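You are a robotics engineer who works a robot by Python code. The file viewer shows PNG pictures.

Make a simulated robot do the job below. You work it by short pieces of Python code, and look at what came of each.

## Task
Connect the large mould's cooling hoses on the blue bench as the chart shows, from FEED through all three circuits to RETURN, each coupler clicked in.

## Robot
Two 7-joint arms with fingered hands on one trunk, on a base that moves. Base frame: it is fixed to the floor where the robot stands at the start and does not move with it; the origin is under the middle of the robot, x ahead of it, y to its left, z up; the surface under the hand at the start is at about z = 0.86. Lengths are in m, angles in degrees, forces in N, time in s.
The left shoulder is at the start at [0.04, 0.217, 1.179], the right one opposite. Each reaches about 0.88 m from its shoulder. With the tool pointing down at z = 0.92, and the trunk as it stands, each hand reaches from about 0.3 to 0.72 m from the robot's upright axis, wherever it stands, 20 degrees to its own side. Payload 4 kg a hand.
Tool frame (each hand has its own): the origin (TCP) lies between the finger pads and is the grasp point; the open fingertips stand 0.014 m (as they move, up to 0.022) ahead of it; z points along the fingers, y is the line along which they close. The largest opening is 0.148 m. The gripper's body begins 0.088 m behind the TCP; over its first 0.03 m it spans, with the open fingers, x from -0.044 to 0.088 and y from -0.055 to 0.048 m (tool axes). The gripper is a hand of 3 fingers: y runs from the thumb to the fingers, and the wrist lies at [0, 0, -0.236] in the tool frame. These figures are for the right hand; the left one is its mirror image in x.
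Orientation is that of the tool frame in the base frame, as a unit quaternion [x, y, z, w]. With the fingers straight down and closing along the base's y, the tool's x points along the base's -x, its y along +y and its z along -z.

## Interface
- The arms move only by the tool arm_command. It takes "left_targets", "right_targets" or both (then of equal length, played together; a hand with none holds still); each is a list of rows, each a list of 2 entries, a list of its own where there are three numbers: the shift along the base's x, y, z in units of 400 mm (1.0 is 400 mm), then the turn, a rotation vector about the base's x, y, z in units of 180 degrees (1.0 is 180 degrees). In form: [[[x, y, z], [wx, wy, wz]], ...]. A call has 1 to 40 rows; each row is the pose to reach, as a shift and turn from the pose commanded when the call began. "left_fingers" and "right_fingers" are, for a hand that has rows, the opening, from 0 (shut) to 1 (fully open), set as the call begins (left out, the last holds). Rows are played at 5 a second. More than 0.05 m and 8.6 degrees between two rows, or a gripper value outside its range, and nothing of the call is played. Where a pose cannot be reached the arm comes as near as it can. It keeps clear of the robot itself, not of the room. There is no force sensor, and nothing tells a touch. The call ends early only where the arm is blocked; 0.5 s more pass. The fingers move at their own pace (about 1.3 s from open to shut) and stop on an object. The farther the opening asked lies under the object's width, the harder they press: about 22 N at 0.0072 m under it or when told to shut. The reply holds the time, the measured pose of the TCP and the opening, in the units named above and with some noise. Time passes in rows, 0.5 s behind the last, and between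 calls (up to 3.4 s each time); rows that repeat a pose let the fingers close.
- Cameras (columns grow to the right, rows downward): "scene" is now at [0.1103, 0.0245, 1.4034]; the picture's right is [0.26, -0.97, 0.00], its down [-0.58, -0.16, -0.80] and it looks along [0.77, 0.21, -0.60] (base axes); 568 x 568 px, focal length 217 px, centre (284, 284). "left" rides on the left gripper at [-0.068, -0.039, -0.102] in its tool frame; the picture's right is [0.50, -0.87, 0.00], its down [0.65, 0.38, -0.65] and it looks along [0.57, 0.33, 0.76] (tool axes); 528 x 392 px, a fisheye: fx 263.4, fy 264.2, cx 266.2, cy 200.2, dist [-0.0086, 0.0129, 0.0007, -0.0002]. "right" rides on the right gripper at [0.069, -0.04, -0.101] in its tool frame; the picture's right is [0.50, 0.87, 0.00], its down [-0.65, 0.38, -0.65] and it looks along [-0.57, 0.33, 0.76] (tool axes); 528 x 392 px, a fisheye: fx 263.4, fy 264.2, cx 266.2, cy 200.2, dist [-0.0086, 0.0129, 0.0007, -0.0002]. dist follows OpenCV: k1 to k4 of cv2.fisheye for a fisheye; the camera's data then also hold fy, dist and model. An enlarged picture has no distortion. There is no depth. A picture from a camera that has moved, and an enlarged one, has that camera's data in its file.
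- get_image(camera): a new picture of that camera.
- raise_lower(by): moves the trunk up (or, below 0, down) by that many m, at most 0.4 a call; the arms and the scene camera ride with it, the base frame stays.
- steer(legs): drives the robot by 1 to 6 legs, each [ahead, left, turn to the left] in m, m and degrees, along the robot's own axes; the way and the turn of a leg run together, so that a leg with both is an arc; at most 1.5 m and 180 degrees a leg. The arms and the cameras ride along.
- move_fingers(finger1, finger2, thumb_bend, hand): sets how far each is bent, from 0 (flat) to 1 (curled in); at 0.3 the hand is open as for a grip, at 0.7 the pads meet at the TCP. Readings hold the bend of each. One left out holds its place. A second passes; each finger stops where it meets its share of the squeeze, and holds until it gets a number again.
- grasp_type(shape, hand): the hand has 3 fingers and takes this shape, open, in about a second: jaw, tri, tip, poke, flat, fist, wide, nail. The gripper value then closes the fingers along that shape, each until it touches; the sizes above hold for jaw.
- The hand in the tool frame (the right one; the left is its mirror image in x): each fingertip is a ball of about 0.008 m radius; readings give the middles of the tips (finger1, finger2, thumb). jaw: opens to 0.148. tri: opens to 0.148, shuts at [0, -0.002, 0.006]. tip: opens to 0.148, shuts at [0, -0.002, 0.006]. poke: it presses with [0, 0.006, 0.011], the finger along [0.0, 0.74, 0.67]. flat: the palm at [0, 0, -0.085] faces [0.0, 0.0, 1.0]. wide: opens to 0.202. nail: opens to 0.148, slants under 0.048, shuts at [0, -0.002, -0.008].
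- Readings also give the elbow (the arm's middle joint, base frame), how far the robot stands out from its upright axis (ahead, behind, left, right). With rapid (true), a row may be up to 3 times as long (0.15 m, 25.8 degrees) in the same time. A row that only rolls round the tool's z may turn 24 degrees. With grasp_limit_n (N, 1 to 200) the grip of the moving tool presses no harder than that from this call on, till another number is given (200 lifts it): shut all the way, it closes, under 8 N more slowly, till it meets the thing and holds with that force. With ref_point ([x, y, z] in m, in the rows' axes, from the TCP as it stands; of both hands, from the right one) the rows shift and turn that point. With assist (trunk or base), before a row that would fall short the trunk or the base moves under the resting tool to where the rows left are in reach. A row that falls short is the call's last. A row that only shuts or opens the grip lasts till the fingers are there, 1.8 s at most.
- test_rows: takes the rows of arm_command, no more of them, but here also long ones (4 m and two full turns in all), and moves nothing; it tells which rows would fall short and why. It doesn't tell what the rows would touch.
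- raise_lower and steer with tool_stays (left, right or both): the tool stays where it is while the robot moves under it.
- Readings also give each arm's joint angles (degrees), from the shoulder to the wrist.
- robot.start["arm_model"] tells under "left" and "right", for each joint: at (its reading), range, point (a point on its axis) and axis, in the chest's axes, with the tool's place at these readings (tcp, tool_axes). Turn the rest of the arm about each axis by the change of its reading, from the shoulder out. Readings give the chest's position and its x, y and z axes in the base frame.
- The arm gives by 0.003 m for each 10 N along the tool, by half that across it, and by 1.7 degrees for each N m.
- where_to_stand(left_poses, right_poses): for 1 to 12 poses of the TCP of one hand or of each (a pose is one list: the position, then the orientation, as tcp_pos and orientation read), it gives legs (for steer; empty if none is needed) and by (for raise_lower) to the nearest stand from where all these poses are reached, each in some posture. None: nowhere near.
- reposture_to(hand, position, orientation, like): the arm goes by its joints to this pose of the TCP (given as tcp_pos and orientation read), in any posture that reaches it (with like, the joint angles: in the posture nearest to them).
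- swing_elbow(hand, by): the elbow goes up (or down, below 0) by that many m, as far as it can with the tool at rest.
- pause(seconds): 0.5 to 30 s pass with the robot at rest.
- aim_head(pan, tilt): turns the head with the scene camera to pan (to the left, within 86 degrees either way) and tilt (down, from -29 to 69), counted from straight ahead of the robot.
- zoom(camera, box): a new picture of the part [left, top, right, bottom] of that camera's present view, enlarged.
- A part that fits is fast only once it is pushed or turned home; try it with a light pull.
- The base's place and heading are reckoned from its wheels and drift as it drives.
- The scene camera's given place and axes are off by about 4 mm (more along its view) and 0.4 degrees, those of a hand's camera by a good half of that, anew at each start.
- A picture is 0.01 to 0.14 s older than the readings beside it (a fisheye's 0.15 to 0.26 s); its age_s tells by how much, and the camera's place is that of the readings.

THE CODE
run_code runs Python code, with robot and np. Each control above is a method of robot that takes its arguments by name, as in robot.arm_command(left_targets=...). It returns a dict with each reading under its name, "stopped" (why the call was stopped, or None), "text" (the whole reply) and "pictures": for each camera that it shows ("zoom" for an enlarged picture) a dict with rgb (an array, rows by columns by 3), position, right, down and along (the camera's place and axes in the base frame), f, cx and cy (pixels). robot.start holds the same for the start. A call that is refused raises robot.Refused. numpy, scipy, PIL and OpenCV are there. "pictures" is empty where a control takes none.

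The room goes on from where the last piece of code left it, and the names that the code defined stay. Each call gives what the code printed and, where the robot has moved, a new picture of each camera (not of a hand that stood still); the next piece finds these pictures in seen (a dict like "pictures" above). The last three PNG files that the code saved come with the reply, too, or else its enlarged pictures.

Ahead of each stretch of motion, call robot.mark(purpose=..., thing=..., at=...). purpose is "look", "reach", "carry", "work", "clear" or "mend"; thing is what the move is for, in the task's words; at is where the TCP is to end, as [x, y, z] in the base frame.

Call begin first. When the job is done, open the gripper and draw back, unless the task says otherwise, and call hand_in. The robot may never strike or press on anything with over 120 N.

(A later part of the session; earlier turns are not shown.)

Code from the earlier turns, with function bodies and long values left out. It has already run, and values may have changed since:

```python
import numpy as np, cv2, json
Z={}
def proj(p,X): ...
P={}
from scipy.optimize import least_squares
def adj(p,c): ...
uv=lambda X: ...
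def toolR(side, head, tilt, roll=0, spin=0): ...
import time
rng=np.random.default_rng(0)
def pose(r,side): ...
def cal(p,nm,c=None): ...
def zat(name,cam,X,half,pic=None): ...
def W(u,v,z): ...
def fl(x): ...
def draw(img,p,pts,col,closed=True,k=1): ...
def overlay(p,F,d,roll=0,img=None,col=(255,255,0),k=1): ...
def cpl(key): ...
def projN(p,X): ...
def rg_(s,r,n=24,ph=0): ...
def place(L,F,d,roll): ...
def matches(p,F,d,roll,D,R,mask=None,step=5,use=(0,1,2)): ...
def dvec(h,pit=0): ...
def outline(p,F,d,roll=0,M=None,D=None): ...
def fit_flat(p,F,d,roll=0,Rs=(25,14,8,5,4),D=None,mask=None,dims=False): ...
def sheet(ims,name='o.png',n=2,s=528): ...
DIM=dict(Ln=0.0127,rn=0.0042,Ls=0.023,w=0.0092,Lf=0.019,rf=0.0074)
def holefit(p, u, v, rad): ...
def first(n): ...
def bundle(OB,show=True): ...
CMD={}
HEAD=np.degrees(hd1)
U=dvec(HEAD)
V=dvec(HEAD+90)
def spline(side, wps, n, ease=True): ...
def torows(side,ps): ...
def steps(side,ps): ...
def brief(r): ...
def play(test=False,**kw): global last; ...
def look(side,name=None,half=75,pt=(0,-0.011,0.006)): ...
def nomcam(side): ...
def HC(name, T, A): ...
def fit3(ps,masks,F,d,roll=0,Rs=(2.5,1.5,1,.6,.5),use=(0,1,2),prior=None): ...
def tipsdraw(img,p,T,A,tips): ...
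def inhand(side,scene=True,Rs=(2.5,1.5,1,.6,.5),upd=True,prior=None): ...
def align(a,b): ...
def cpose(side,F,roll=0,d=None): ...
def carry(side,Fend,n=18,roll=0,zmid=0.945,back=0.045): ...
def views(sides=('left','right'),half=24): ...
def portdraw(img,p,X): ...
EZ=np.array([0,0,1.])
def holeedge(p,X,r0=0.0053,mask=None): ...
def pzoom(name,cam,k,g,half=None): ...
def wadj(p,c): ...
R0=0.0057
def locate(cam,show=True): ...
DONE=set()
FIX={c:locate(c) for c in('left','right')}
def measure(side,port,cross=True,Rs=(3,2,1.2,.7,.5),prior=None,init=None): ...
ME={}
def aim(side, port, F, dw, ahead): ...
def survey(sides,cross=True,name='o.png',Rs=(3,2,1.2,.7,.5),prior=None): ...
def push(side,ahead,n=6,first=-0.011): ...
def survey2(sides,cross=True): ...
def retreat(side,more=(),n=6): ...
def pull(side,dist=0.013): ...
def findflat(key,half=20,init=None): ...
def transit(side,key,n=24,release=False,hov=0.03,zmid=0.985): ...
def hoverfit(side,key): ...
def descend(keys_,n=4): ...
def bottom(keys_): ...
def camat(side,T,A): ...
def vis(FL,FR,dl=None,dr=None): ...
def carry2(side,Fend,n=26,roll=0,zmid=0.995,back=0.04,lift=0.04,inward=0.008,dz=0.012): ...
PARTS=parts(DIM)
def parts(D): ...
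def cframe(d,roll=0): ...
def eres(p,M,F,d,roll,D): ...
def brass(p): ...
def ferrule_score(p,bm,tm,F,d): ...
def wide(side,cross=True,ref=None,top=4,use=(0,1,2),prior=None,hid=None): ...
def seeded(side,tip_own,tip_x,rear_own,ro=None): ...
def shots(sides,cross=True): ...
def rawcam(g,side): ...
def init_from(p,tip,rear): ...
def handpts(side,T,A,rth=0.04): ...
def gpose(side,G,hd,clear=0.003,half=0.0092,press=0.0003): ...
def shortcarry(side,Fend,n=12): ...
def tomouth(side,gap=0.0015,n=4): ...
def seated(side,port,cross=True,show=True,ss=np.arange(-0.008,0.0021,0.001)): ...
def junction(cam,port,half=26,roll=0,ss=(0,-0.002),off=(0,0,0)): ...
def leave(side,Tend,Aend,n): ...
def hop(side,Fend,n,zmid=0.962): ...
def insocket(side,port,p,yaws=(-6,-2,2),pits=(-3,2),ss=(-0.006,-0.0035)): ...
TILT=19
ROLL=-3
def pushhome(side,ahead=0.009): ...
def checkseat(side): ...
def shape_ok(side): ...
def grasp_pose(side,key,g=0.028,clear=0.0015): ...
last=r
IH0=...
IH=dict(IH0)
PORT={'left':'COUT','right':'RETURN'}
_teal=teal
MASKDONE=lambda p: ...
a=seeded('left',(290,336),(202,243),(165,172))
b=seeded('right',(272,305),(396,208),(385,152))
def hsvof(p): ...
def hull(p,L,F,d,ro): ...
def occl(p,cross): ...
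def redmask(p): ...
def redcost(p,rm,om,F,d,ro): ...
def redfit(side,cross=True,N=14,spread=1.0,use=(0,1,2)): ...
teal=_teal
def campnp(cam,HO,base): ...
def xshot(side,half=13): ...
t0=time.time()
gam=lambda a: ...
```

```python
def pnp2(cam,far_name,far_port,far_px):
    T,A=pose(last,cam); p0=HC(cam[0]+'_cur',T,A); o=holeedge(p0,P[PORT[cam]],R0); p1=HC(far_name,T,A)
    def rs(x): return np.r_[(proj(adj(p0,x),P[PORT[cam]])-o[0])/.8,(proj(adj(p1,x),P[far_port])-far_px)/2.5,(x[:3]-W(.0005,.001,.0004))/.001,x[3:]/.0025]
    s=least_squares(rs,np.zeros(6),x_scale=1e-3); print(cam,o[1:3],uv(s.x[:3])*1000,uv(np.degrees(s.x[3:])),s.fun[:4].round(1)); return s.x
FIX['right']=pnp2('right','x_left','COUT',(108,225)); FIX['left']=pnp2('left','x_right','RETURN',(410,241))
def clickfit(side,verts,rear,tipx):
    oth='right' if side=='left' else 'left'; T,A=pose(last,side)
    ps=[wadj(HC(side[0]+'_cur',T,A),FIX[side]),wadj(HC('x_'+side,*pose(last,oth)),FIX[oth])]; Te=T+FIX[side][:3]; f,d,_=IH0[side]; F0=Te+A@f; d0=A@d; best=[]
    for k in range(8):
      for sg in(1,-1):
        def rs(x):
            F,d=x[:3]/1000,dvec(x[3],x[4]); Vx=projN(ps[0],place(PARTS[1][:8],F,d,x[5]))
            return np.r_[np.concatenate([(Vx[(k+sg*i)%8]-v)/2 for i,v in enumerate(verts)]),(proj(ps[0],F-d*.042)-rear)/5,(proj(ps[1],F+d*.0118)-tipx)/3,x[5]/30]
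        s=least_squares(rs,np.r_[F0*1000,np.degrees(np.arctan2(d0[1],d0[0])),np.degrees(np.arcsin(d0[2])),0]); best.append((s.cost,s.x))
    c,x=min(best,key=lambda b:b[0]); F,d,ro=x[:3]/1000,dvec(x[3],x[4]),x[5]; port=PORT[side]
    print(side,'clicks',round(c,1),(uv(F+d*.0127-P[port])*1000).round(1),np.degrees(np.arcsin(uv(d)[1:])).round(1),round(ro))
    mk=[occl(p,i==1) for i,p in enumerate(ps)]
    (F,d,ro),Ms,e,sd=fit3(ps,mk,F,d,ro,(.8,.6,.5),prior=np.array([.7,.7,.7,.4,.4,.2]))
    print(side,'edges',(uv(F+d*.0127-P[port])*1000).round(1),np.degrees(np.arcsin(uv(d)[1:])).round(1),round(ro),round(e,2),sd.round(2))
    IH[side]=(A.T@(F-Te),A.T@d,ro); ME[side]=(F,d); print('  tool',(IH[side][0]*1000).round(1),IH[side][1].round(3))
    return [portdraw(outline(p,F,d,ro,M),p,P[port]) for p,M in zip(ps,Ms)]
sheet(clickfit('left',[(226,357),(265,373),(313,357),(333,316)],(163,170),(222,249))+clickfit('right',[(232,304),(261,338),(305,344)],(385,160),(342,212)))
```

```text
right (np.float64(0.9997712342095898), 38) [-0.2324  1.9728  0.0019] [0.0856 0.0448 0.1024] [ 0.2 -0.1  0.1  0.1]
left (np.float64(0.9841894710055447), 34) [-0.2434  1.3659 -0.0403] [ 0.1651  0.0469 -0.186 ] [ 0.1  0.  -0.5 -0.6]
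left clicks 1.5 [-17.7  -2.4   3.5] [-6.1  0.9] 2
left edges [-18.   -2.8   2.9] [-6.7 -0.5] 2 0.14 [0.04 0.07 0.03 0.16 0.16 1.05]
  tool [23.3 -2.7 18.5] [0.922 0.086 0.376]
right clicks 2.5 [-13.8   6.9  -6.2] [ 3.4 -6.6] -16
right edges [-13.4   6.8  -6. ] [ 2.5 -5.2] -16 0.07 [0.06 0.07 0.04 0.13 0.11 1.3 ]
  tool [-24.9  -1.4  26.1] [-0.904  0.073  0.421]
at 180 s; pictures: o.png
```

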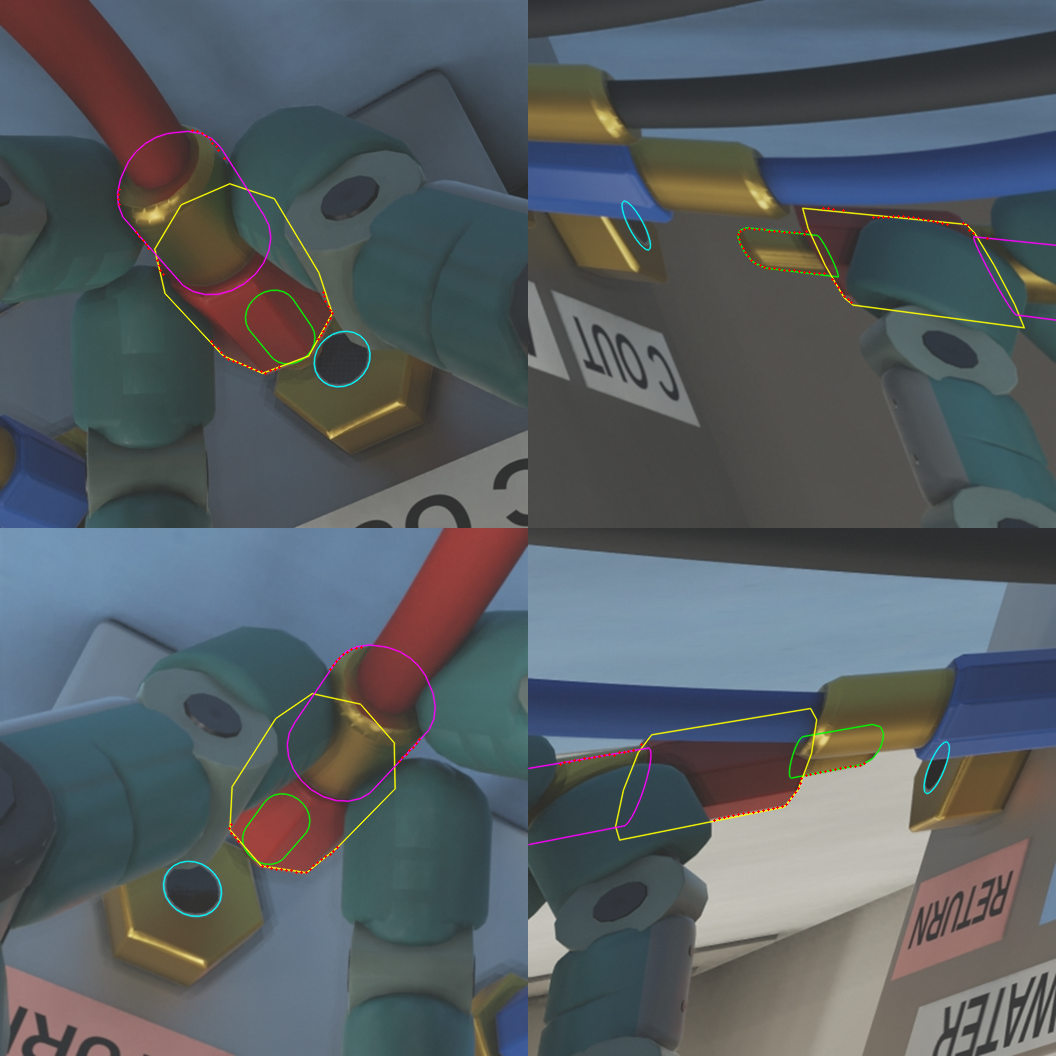

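```python
pa={'left':tomouth('left',gap=0.002,n=6),'right':tomouth('right',gap=0.002,n=6)}; print({s:steps(s,pa[s]) for s in pa})
r=play(**pa)
def hexpts(k): 
    a=np.arange(6)*np.pi/3; return [P[k]+0.0146*(np.cos(x)*V+np.sin(x)*EZ) for x in a]
for s in('left','right'): look(s,pt=IH[s][0]-IH[s][1]*.011,half=60)
zat('x_left','right',P['COUT']-U*0.014,15); zat('x_right','left',P['RETURN']-U*0.014,15)
for n,c,k in(('x_left','right','COUT'),('x_right','left','RETURN'),('l_cur','left','COUT'),('r_cur','right','RETURN')): print(n,proj(wadj(HC(n,*pose(last,c)),FIX[c]),P[k]),holeedge(HC(n,*pose(last,c)),P[k],R0))
sheet([gam(Z[n]['rgb']) for n in('l_cur','x_left','r_cur','x_right')])
```

```text
{'left': (np.float64(0.0032927029217774016), np.float64(2.50106913156141)), 'right': (np.float64(0.002269428779039858), np.float64(2.1630768825237205))}
t 181.5 stopped None
  left uvz [0.7139 0.3588 0.9262] err mm [-1.9 -0.6  0.3] deg [ 0.3 -0.2 -0.2] q [71.5, 29.6, -59.7, 73.3, 85.0, -107.7, -17.0] tips [[-9.1, 7.7, 7.2], [7.6, 9.5, 5.8], [-0.6, -16.7, 7.4]]
  right uvz [ 0.7083 -0.1662  0.9337] err mm [-1.2 -1.   2.3] deg [0.1 0.2 0.2] q [80.9, 36.5, -78.9, 77.6, 89.7, -92.7, -17.6] tips [[15.1, 7.4, 7.7], [-2.8, 9.1, 5.1], [0.0, -13.6, 7.7]]
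x_left [192.8717 230.7081] (array([219.6867, 245.0044]), np.float64(1.0137247563209524), 21, np.float64(3.767612660033419))
x_right [326.8194 266.0954] (array([305.0556, 263.4583]), np.float64(1.0641381853938685), 24, np.float64(3.7346186657361042))
l_cur [328.1446 357.4032] None
r_cur [231.5432 334.8099] None
at 182 s; pictures: scene, right, left, o.png
```

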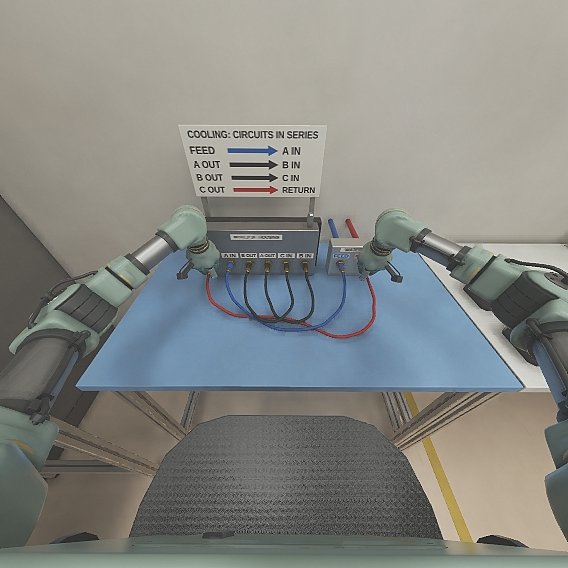

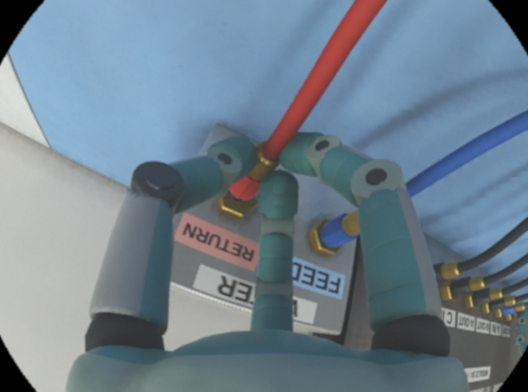

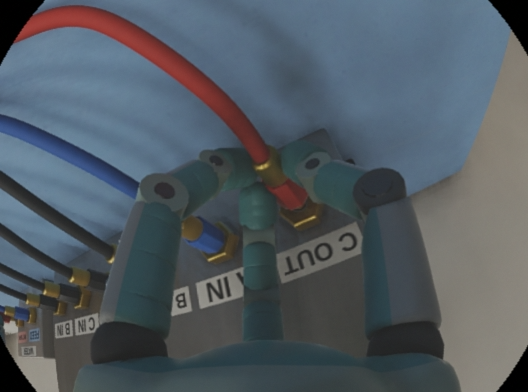

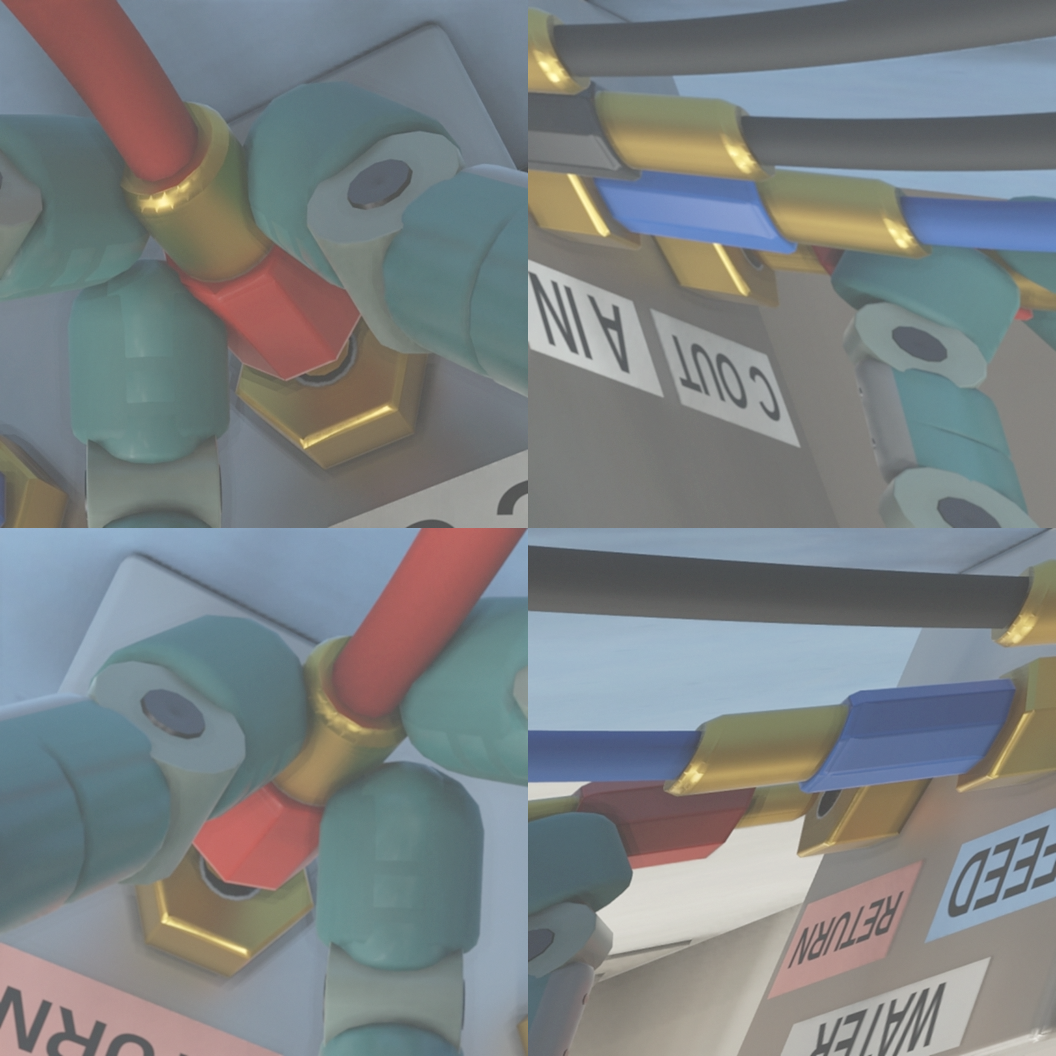

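```python
import inspect
ims=[]
for side in('left','right'):
    T,A=pose(last,side); Te=T+FIX[side][:3]; F=Te+A@IH[side][0]; d=A@IH[side][1]; ME[side]=(F,d)
    port=PORT[side]
    print(side,'tip-port',(uv(F+d*.0127-P[port])*1000).round(1),np.degrees(np.arcsin(uv(d)[1:])).round(1), 'cmd-meas',(uv(CMD[side][0]-T)*1000).round(1))
    oth='right' if side=='left' else 'left'
    for nm,cam in((side[0]+'_cur',side),('x_'+side,oth)):
        p=wadj(HC(nm,*pose(last,cam)),FIX[cam])
        raw=np.clip((p['rgb']/255.)**0.65*270,0,255).astype(np.uint8); im=np.ascontiguousarray(raw.copy())
        for i,part in enumerate(PARTS):
            pts=place(part,F,d,IH[side][2])
            for q in proj(p,pts) if False else [proj(p,x) for x in pts]:
                cv2.circle(im,(int(q[0]),int(q[1])),2,(0,255,0),-1)
        im=portdraw(im,p,P[port])
        ims.append(im)
sheet(ims)
```

```text
left tip-port [-3.2 -0.6 -0.6] [-0.5  0.4] cmd-meas [ 1.9  0.6 -0.3]
right tip-port [-3.7 -1.2  1.6] [ 0.5 -0.2] cmd-meas [ 1.2  1.  -2.3]
at 182 s; pictures: o.png
```

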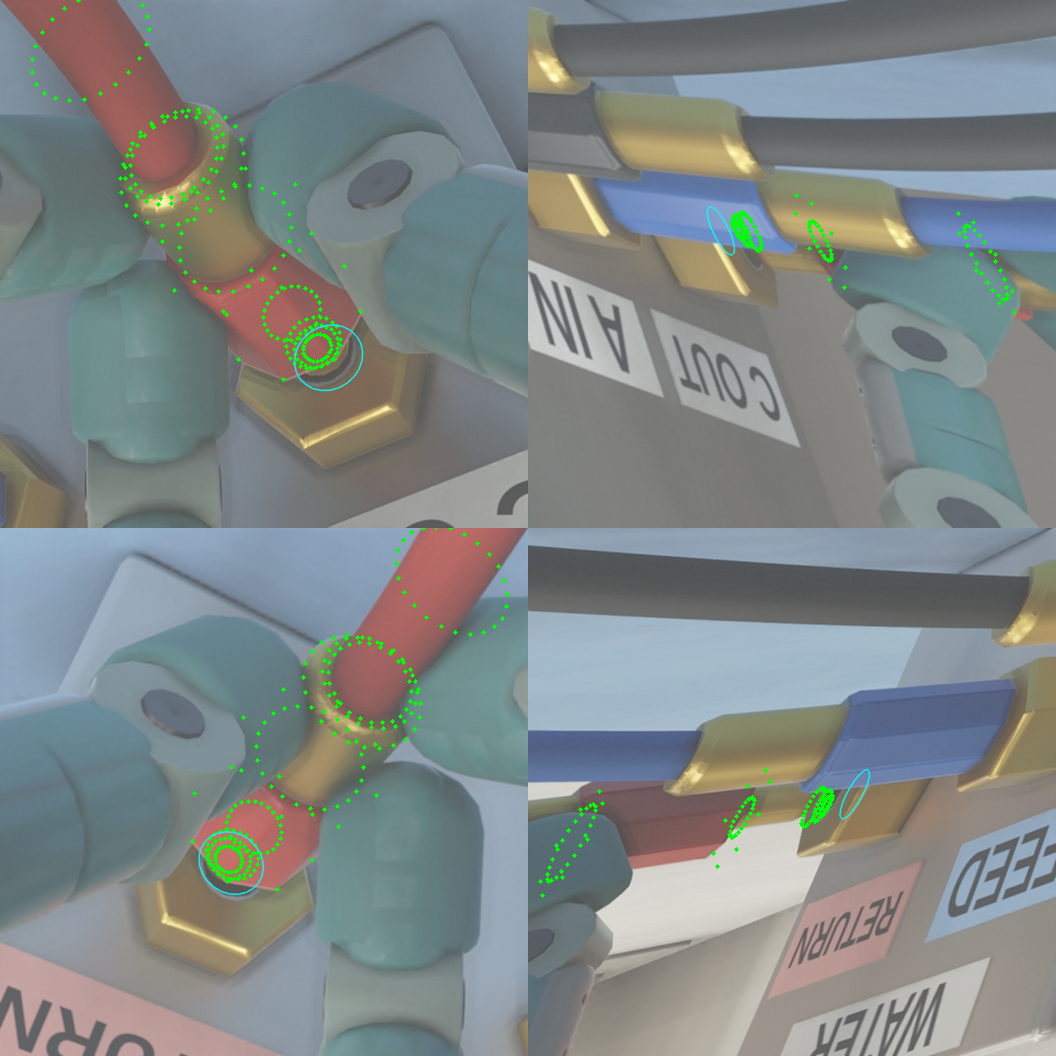

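```python
rs_=[robot.get_image(camera=c) for c in('left','right','scene','right','left')]
for r in rs_:
    try:
        print([ (uv(CMD[s][0]-pose(r,s)[0])*1000).round(1) for s in('left','right')])
    except Exception as e: print(e, list(r.keys()))
print(rs_[0]['text'][:1500])
zat('sr','scene',P['RETURN']-U*0.03,40); zat('sl','scene',P['COUT']-U*0.03,40)
sheet([rs_[0]['pictures']['left']['rgb'],rs_[1]['pictures']['right']['rgb'],Z['sl']['rgb'],Z['sr']['rgb']])
```

```text
'left_tcp_pos' ['stopped', 'text', 'taken', 'pictures']
'left_tcp_pos' ['stopped', 'text', 'taken', 'pictures']
'left_tcp_pos' ['stopped', 'text', 'taken', 'pictures']
'left_tcp_pos' ['stopped', 'text', 'taken', 'pictures']
'left_tcp_pos' ['stopped', 'text', 'taken', 'pictures']
taken
at 182 s; pictures: o.png
```

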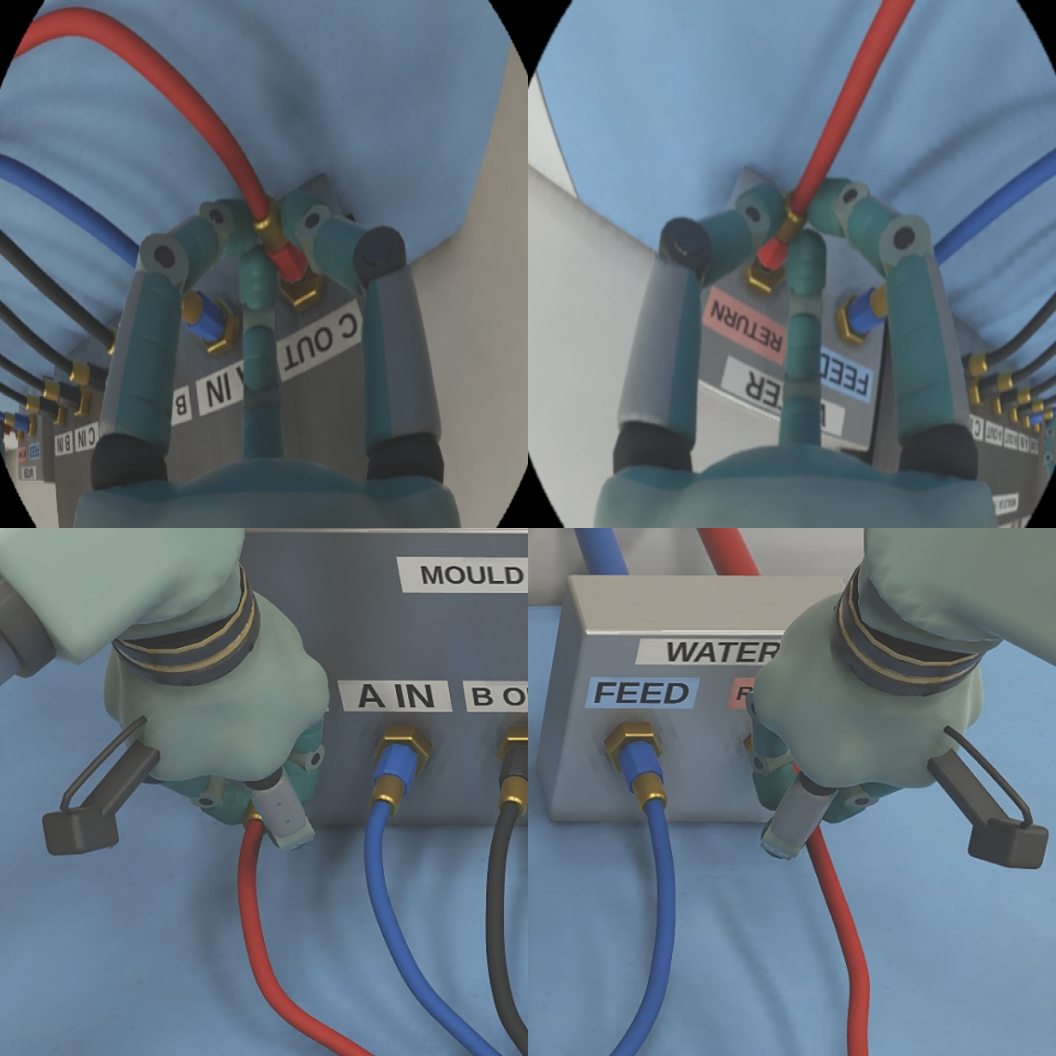

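```python
for side in('left','right'):
    T,A=pose(last,side); p=HC(side[0]+'_cur',T,A)
    Tc,Ac=CMD[side]
    ps=[r['pictures'][side] for r in rs_ if side in r['pictures']]+[Z[side[0]+'_cur']]
    off=np.array([-0.068,-0.039,-0.102]) if side=='left' else np.array([0.069,-0.04,-0.101])
    print(side,'last cam',(uv(T+A@off)*1000).round(1),'cmd cam',(uv(Tc+Ac@off)*1000).round(1))
    for q in ps: print('   ',(uv(np.array(q['position']))*1000).round(1))
```

```text
left last cam [609.2 385.6 996. ] cmd cam [611.3 386.3 995.8]
    [608.8 386.9 996.3]
    [608.8 386.9 996.3]
    [608.8 386.9 996.3]
right last cam [ 600.9 -196.5  997.9] cmd cam [ 601.8 -194.8  995.4]
    [ 601.6 -194.4  996.3]
    [ 601.6 -194.4  996.3]
    [ 601.6 -194.4  996.3]
at 182 s; pictures: none, as the robot has not moved
```

```python
def crop(nm,c,h): 
    im=gam(Z[nm]['rgb']) if False else np.clip((Z[nm]['rgb']/255.)**0.6*280,0,255).astype(np.uint8)
    return cv2.resize(im[c[1]-h:c[1]+h,c[0]-h:c[0]+h],(528,528),interpolation=cv2.INTER_CUBIC)
sheet([crop('x_left',(240,245),110),crop('x_right',(290,275),110),crop('l_cur',(315,370),110),crop('r_cur',(235,360),110)])
print(R0,DIM)
```

```text
0.0057 {'Ln': 0.0127, 'rn': 0.0042, 'Ls': 0.023, 'w': 0.0092, 'Lf': 0.019, 'rf': 0.0074}
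at 182 s; pictures: o.png
```

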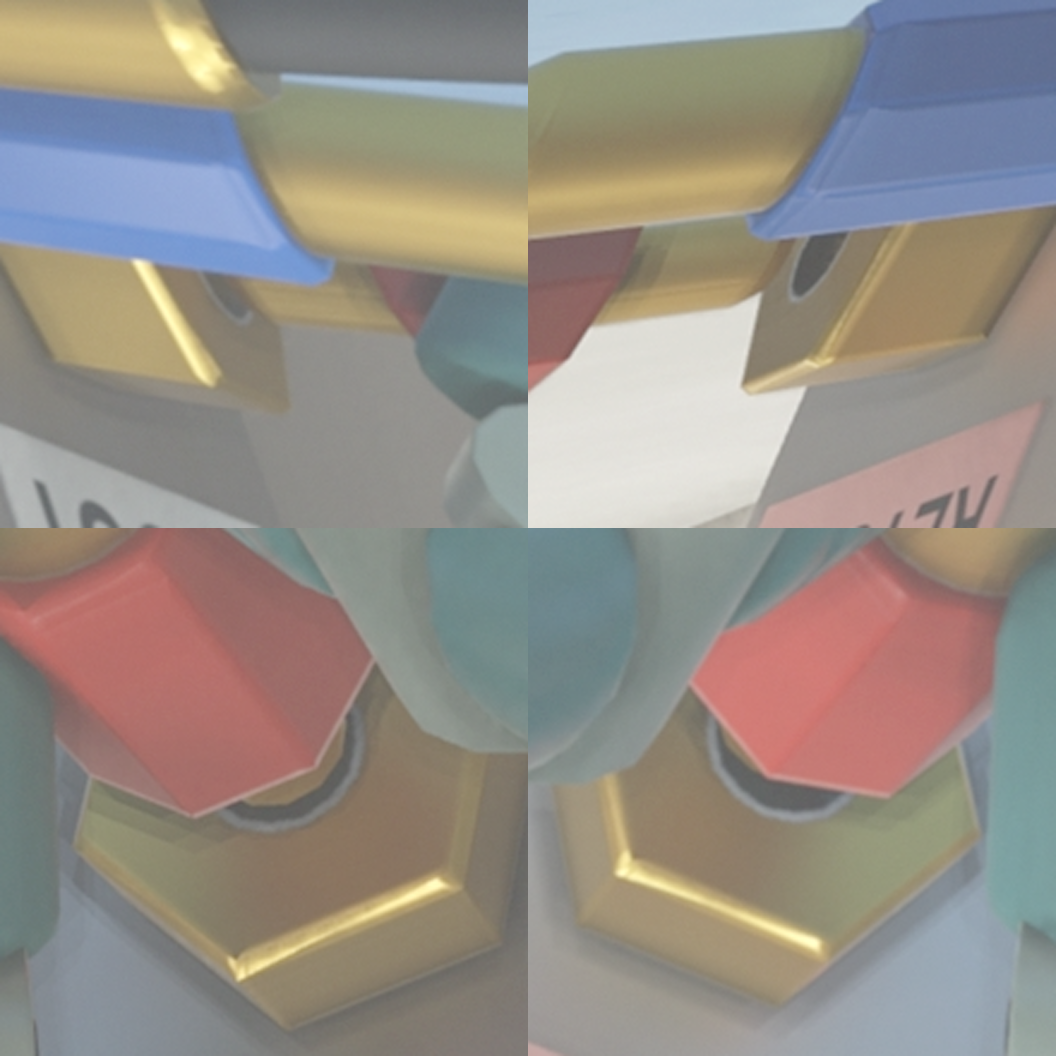

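```python
for side,t in(('left',(-1.8,0,0.3)),('right',(-2.8,-0.6,0.8))):
    d=ME[side][1]; ME[side]=(P[PORT[side]]+W(*(np.array(t)/1000))-d*0.0127,d)
pa={s:push(s,0.009,n=8,first=-0.0135) for s in('left','right')}
pa={s:p+[p[-1]] for s,p in pa.items()}
print({s:[(uv(x[0]-CMD[s][0])*1000).round(1) for x in (p[0],p[-1])] for s,p in pa.items()})
robot.mark(purpose='work',thing='red couplers into C OUT and RETURN',at=fl(pa['left'][-1][0]))
r=play(**pa)
ims=[]
for side in('left','right'):
    oth='right' if side=='left' else 'left'; port=PORT[side]
    print(side,'cmd-meas',(uv(CMD[side][0]-pose(last,side)[0])*1000).round(1))
    zat(side[0]+'_cur',side,P[port]-U*0.02,62); zat('x_'+side,oth,P[port]-U*0.015,24)
    ims+=[np.clip((Z[n]['rgb']/255.)**0.65*270,0,255).astype(np.uint8) for n in(side[0]+'_cur','x_'+side)]
sheet(ims)
sheet(junction('left','COUT',roll=IH['left'][2])+junction('right','RETURN',roll=IH['right'][2]),'o2.png')
```

```text
{'left': [array([ 1.1, -0.3, -0.1]), array([23.6, -0.3, -0.1])], 'right': [array([ 2.,  1., -1.]), array([24.5,  1. , -1. ])]}
t 183.9 stopped None
  left uvz [0.7305 0.3623 0.9266] err mm [-8.9  3.2  0.7] deg [0.4 0.6 0.3] q [73.4, 25.1, -59.3, 61.9, 83.1, -104.9, -23.5] tips [[-9.5, 9.3, 7.3], [7.2, 13.7, 8.0], [0.0, -14.9, 7.1]]
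  right uvz [ 0.7269 -0.1648  0.9359] err mm [-7.  -0.7  5.5] deg [-0.1  0.2 -0.1] q [81.0, 32.1, -78.0, 68.2, 89.0, -91.0, -22.5] tips [[22.4, 5.0, 8.4], [0.2, 0.7, 1.6], [0.0, -10.7, 7.4]]
left cmd-meas [ 8.9 -3.2 -0.7]
right cmd-meas [ 7.   0.7 -5.5]
at 184 s; pictures: scene, right, left, o.png, o2.png
```

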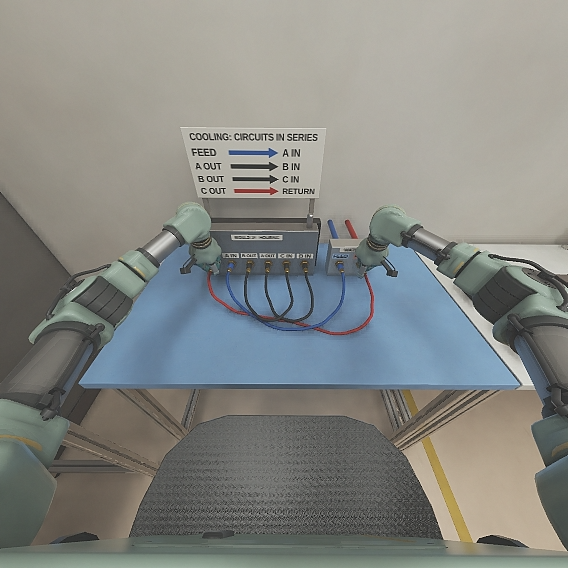

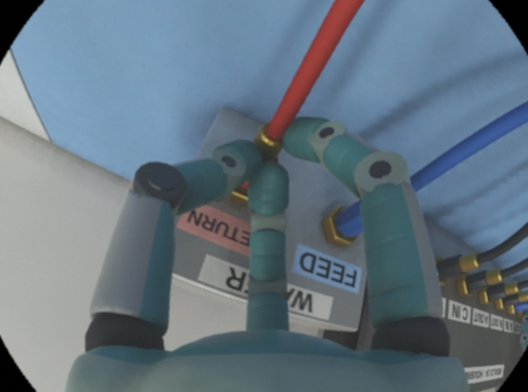

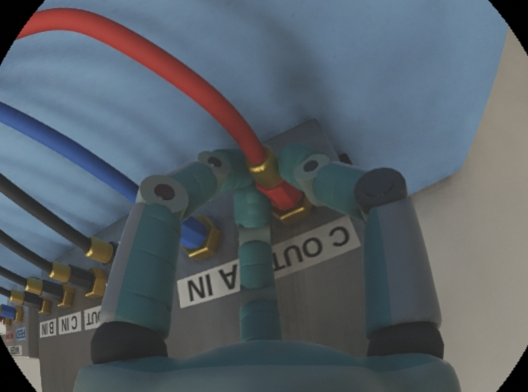

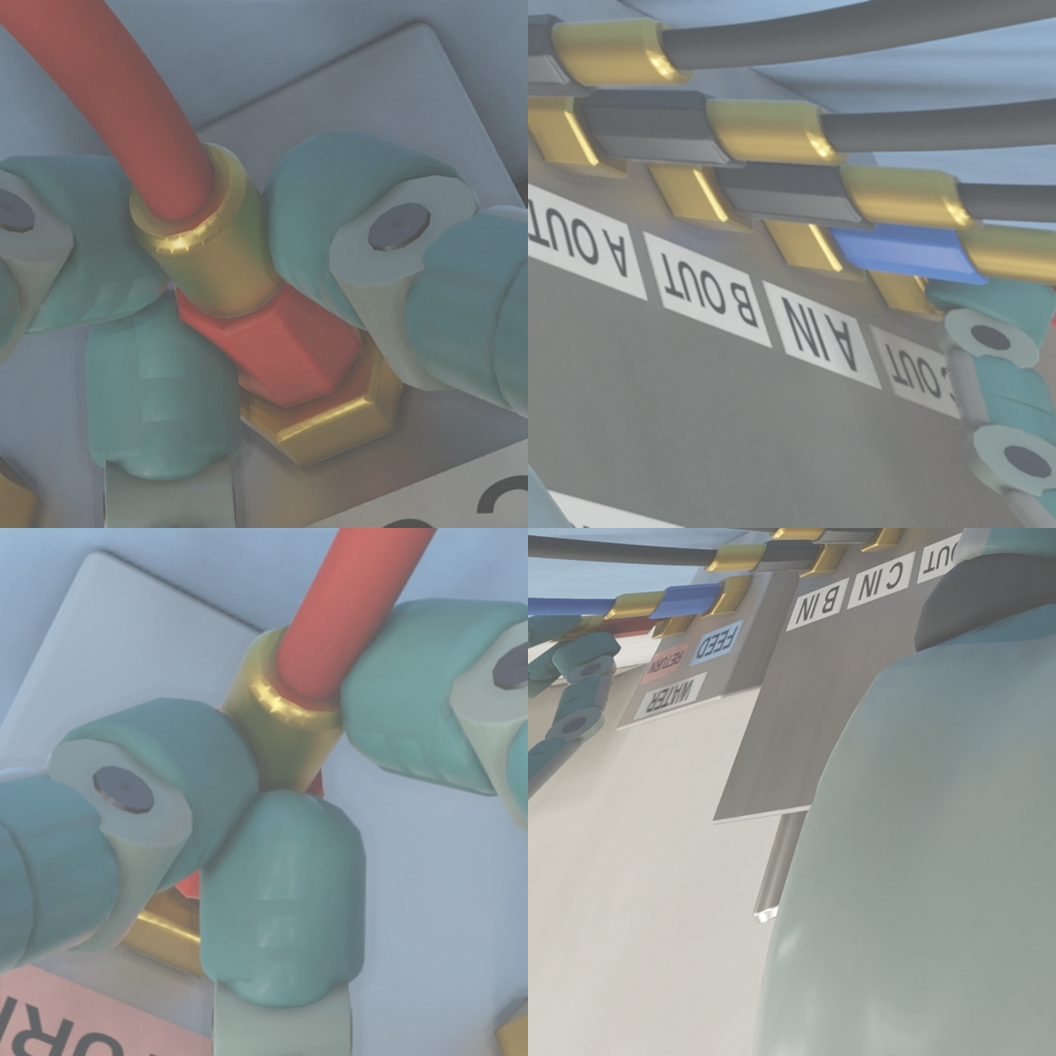

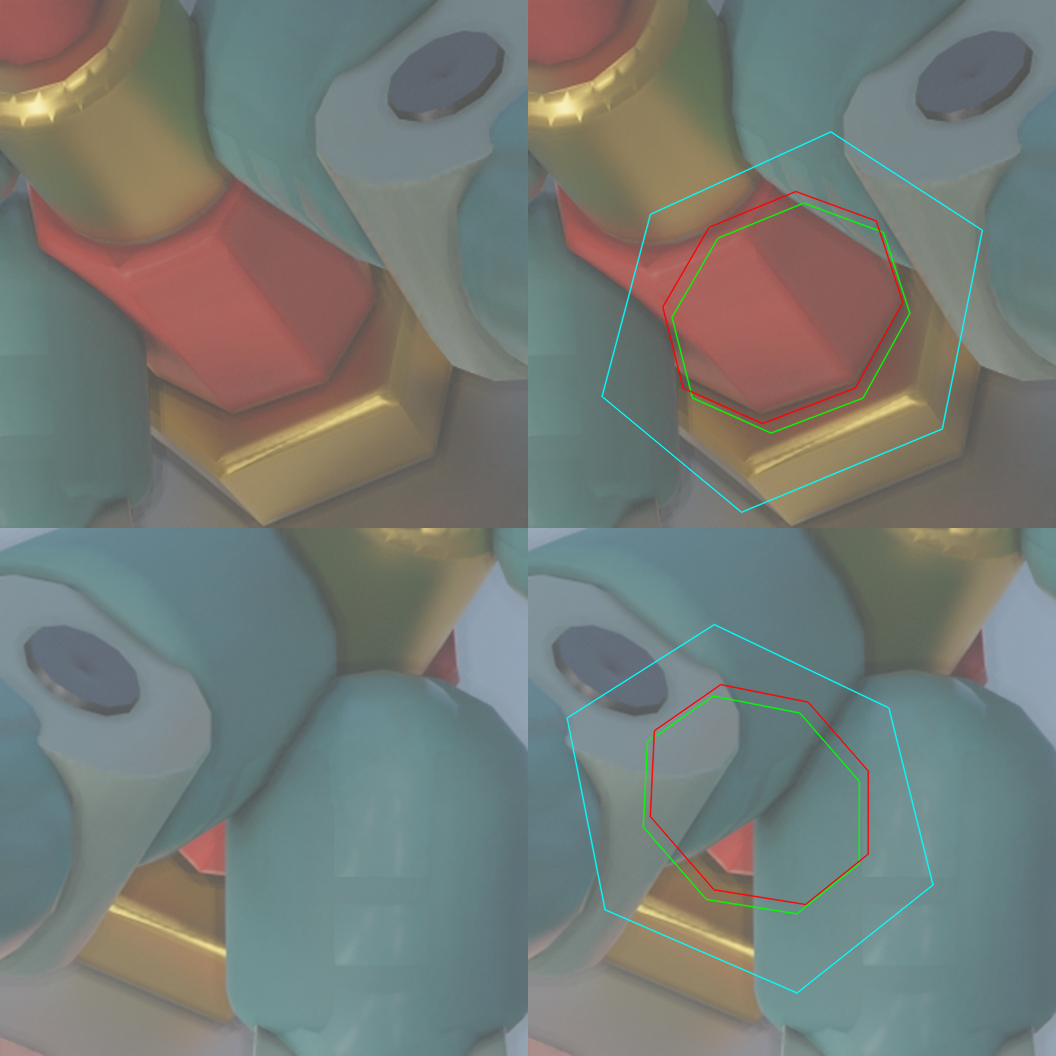

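```python
pl=robot.get_image(camera='left')['pictures']['left']; pr=robot.get_image(camera='right')['pictures']['right']
print(proj(cal(pl,'left'),P['RETURN']),proj(cal(pr,'right'),P['COUT']))
zat('xr','left',P['RETURN']-U*0.012,9); zat('xl','right',P['COUT']-U*0.012,9)
zat('sr','scene',P['RETURN']-U*0.02,20); zat('sl','scene',P['COUT']-U*0.02,20)
G=lambda n:np.clip((Z[n]['rgb']/255.)**0.65*270,0,255).astype(np.uint8)
sheet([G('xl'),G('xr'),G('sl'),G('sr')])
```

```text
[  4.6376 316.5028] [524.317  310.9629]
at 184 s; pictures: o.png
```

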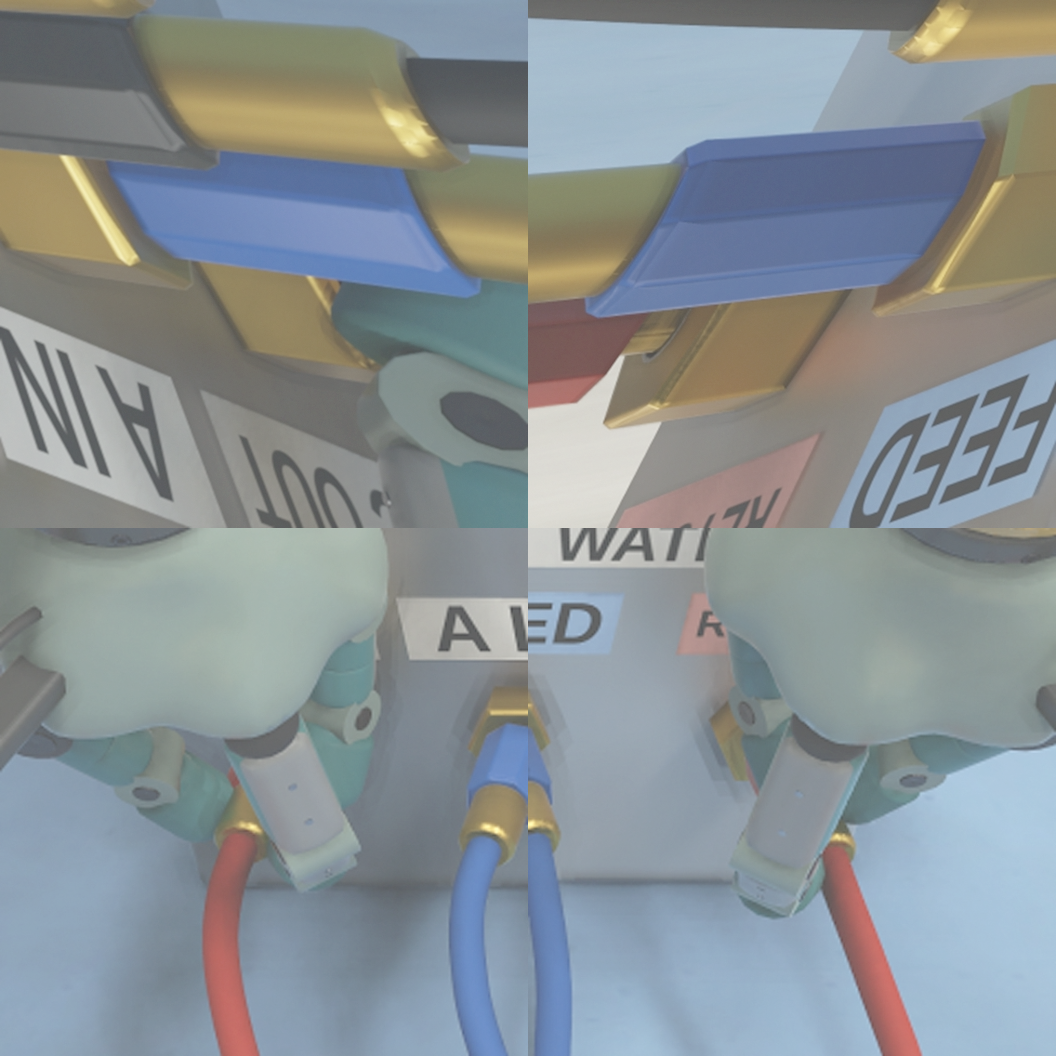

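```python
T,A=pose(last,'left'); IHl=IH['left']
p=wadj(HC('l_cur',T,A),FIX['left']); Te=T+FIX['left'][:3]
F=Te+A@IHl[0]; d=A@IHl[1]; print('no-slip F-port',(uv(F-P['COUT'])*1000).round(1))
im=np.ascontiguousarray(G('l_cur'))
for part in PARTS[1:3]:
    for x in place(part,F,d,IHl[2]):
        q=proj(p,x); cv2.circle(im,(int(q[0]),int(q[1])),2,(0,255,0),-1)
zat('j','left',P['COUT']-U*0.003,20); j=G('j'); pj=wadj(HC('j',T,A),FIX['left'])
zat('j2','left',P['AIN']-U*0.003,20); j2=G('j2')
zat('j3','right',P['FEED']-U*0.003,20); j3=G('j3')
sheet([im,j,j2,j3])
```

```text
no-slip F-port [ 0.5  3.6 -0.8]
at 184 s; pictures: o.png
```

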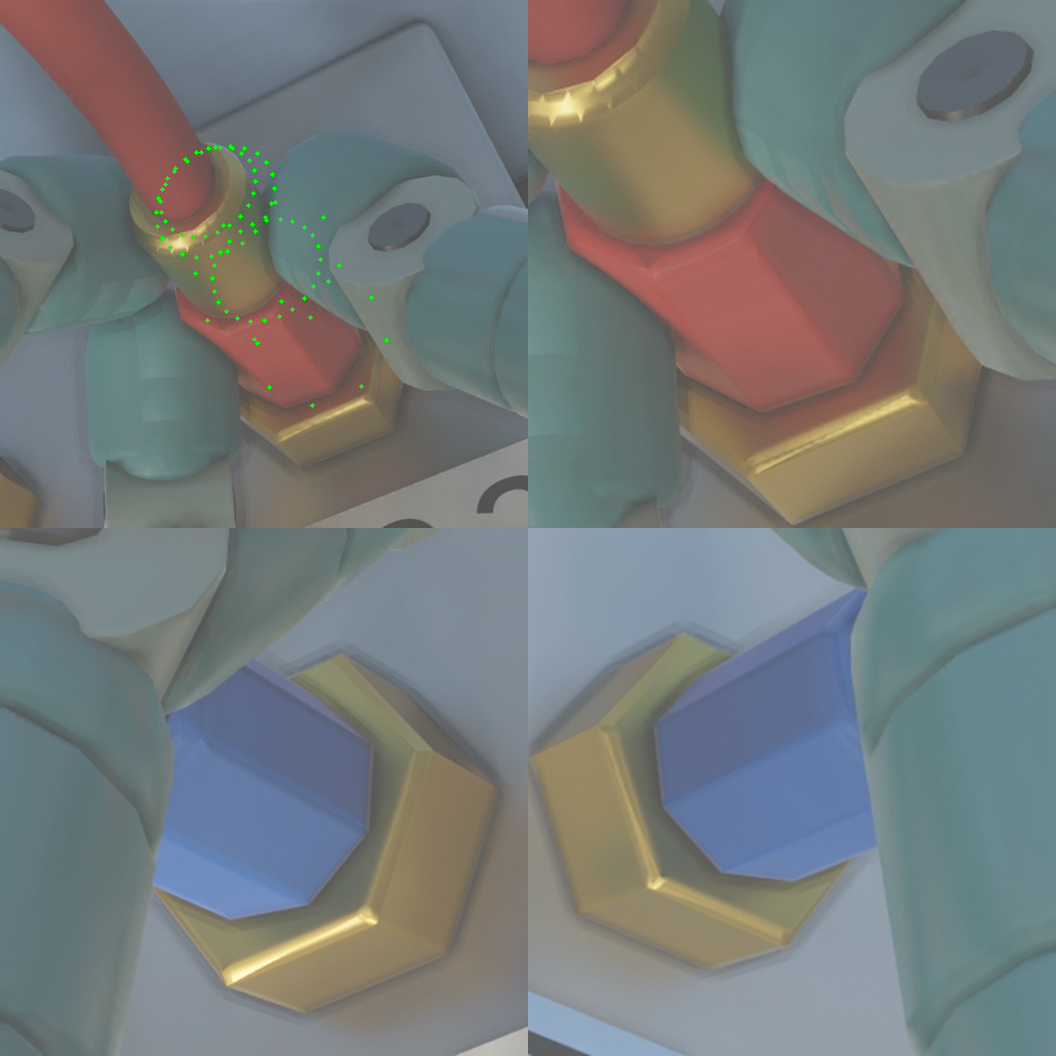

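```python
print(TILT,ROLL,HEAD); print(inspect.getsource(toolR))
import linecache
fn=inspect.getsourcefile(pushhome) or pushhome.__code__.co_filename; print(fn)
import re
base=re.sub(r'\d+','{}',pushhome.__code__.co_filename)
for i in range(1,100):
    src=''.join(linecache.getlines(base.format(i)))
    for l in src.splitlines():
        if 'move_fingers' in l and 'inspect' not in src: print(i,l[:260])
```

```text
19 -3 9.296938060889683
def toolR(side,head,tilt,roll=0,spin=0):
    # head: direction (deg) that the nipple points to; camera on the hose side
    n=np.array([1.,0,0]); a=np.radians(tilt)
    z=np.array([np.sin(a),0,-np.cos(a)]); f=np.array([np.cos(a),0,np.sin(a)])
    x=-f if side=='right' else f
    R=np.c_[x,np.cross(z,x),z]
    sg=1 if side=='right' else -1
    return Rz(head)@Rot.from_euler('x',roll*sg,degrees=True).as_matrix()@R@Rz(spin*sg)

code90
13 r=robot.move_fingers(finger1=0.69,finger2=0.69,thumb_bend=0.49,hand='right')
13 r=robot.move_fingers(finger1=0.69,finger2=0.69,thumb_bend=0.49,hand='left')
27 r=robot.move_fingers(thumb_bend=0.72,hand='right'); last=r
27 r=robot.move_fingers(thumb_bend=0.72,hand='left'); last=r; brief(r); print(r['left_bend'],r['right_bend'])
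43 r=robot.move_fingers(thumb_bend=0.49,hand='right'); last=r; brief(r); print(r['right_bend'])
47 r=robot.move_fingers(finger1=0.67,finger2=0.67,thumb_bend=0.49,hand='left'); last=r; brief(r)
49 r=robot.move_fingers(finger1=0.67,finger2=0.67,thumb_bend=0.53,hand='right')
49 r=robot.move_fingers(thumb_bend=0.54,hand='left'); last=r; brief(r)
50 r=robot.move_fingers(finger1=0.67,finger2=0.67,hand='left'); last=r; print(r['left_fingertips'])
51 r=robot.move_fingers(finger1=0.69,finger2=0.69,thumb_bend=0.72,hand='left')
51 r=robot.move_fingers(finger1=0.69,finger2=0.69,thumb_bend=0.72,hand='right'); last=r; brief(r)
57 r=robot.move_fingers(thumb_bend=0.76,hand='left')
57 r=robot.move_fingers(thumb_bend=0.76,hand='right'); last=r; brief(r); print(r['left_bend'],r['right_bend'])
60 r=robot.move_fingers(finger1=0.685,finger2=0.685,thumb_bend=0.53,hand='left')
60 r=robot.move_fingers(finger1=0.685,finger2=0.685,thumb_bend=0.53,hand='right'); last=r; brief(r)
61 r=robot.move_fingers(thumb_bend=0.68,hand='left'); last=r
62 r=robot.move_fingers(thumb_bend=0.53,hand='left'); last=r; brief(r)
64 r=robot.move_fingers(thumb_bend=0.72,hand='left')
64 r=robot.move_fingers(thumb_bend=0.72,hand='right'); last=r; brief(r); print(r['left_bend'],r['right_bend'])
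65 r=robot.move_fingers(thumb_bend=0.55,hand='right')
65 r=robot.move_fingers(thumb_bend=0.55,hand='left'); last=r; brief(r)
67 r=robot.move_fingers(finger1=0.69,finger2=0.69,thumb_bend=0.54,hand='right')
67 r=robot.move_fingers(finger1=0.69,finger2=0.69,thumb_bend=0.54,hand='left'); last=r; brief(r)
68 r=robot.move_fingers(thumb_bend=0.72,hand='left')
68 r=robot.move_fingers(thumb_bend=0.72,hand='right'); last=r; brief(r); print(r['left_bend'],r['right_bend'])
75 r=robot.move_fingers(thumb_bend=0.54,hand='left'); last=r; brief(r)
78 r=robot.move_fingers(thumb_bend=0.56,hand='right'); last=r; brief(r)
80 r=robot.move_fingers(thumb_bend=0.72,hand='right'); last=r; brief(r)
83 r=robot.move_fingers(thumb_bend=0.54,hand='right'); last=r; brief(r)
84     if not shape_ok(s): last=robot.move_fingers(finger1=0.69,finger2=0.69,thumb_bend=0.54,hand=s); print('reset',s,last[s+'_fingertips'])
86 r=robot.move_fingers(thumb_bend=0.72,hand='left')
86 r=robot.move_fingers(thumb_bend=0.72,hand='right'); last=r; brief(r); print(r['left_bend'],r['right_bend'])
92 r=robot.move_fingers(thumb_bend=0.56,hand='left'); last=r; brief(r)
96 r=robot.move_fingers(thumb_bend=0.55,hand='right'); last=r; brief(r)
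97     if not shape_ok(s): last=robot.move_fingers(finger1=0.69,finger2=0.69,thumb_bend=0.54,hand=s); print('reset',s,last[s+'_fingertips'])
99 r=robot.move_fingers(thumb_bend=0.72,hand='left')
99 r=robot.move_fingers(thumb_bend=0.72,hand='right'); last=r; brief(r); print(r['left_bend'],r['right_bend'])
at 184 s; pictures: none, as the robot has not moved
```

```python
r=pull('left',0.0125)
zat('j','left',P['COUT']-U*0.003,20); jl=G('j') if callable(G) else gam(Z['j']['rgb'])
T0,A0=CMD['right']; T1=T0-U*0.006+EZ*0.005+V*0.001
robot.mark(purpose='mend',thing='grip on red coupler at RETURN',at=fl(T1))
r=play(right=[(T1,A0)])
r=robot.move_fingers(thumb_bend=0.56,hand='right'); last=r; brief(r)
zat('r_cur','right',P['RETURN']-U*0.02,62); zat('xr','left',P['RETURN']-U*0.012,9); zat('sr','scene',P['RETURN']-U*0.03,22)
sheet([jl,G('r_cur'),G('xr'),G('sr')])
```

```text
t 185.0 stopped None
  left uvz [0.7278 0.3617 0.928 ] err mm [0.8 2.6 2.1] deg [ 0.1 -0.1  0.3] q [72.7, 26.9, -59.2, 66.5, 83.6, -105.8, -20.8] tips [[-8.2, 8.7, 6.7], [8.5, 11.8, 7.0], [0.0, -14.9, 7.1]]
  right uvz [ 0.7309 -0.1632  0.9373] err mm [-3.   0.9  6.9] deg [-0.1  0.3 -0.1] q [81.3, 32.5, -78.1, 69.2, 89.1, -91.4, -21.8] tips [[22.4, 5.0, 8.4], [0.2, 0.7, 1.6], [0.0, -10.7, 7.4]]
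t 185.7 stopped None
  left uvz [0.7278 0.3615 0.9278] err mm [0.8 2.4 1.9] deg [ 0.2 -0.1  0.2] q [72.6, 27.3, -59.2, 67.6, 84.0, -106.3, -20.2] tips [[-8.2, 8.7, 6.7], [7.8, 11.8, 8.6], [0.0, -14.9, 7.1]]
  right uvz [ 0.7269 -0.1641  0.9372] err mm [-1.  -1.   1.8] deg [-0.1 -0.1  0.1] q [81.5, 33.4, -78.2, 71.6, 89.1, -92.0, -20.2] tips [[19.6, 4.8, 7.5], [-13.6, 4.3, 8.0], [0.0, -10.7, 7.4]]
t 187.2 stopped None
  left uvz [0.7277 0.3616 0.9278] err mm [0.7 2.5 1.9] deg [ 0.1 -0.1  0. ] q [72.6, 27.4, -59.2, 67.9, 84.0, -106.4, -20.0] tips [[-8.2, 8.7, 6.7], [7.8, 11.8, 8.6], [0.0, -14.9, 7.1]]
  right uvz [ 0.7281 -0.1614  0.936 ] err mm [0.1 1.7 0.6] deg [-0.   0.   0.2] q [81.4, 33.5, -78.2, 71.9, 89.1, -91.7, -20.3] tips [[18.3, 5.5, 9.0], [-7.8, 4.5, 6.0], [0.3, -34.7, 6.0]]
at 187 s; pictures: scene, right, o.png
```

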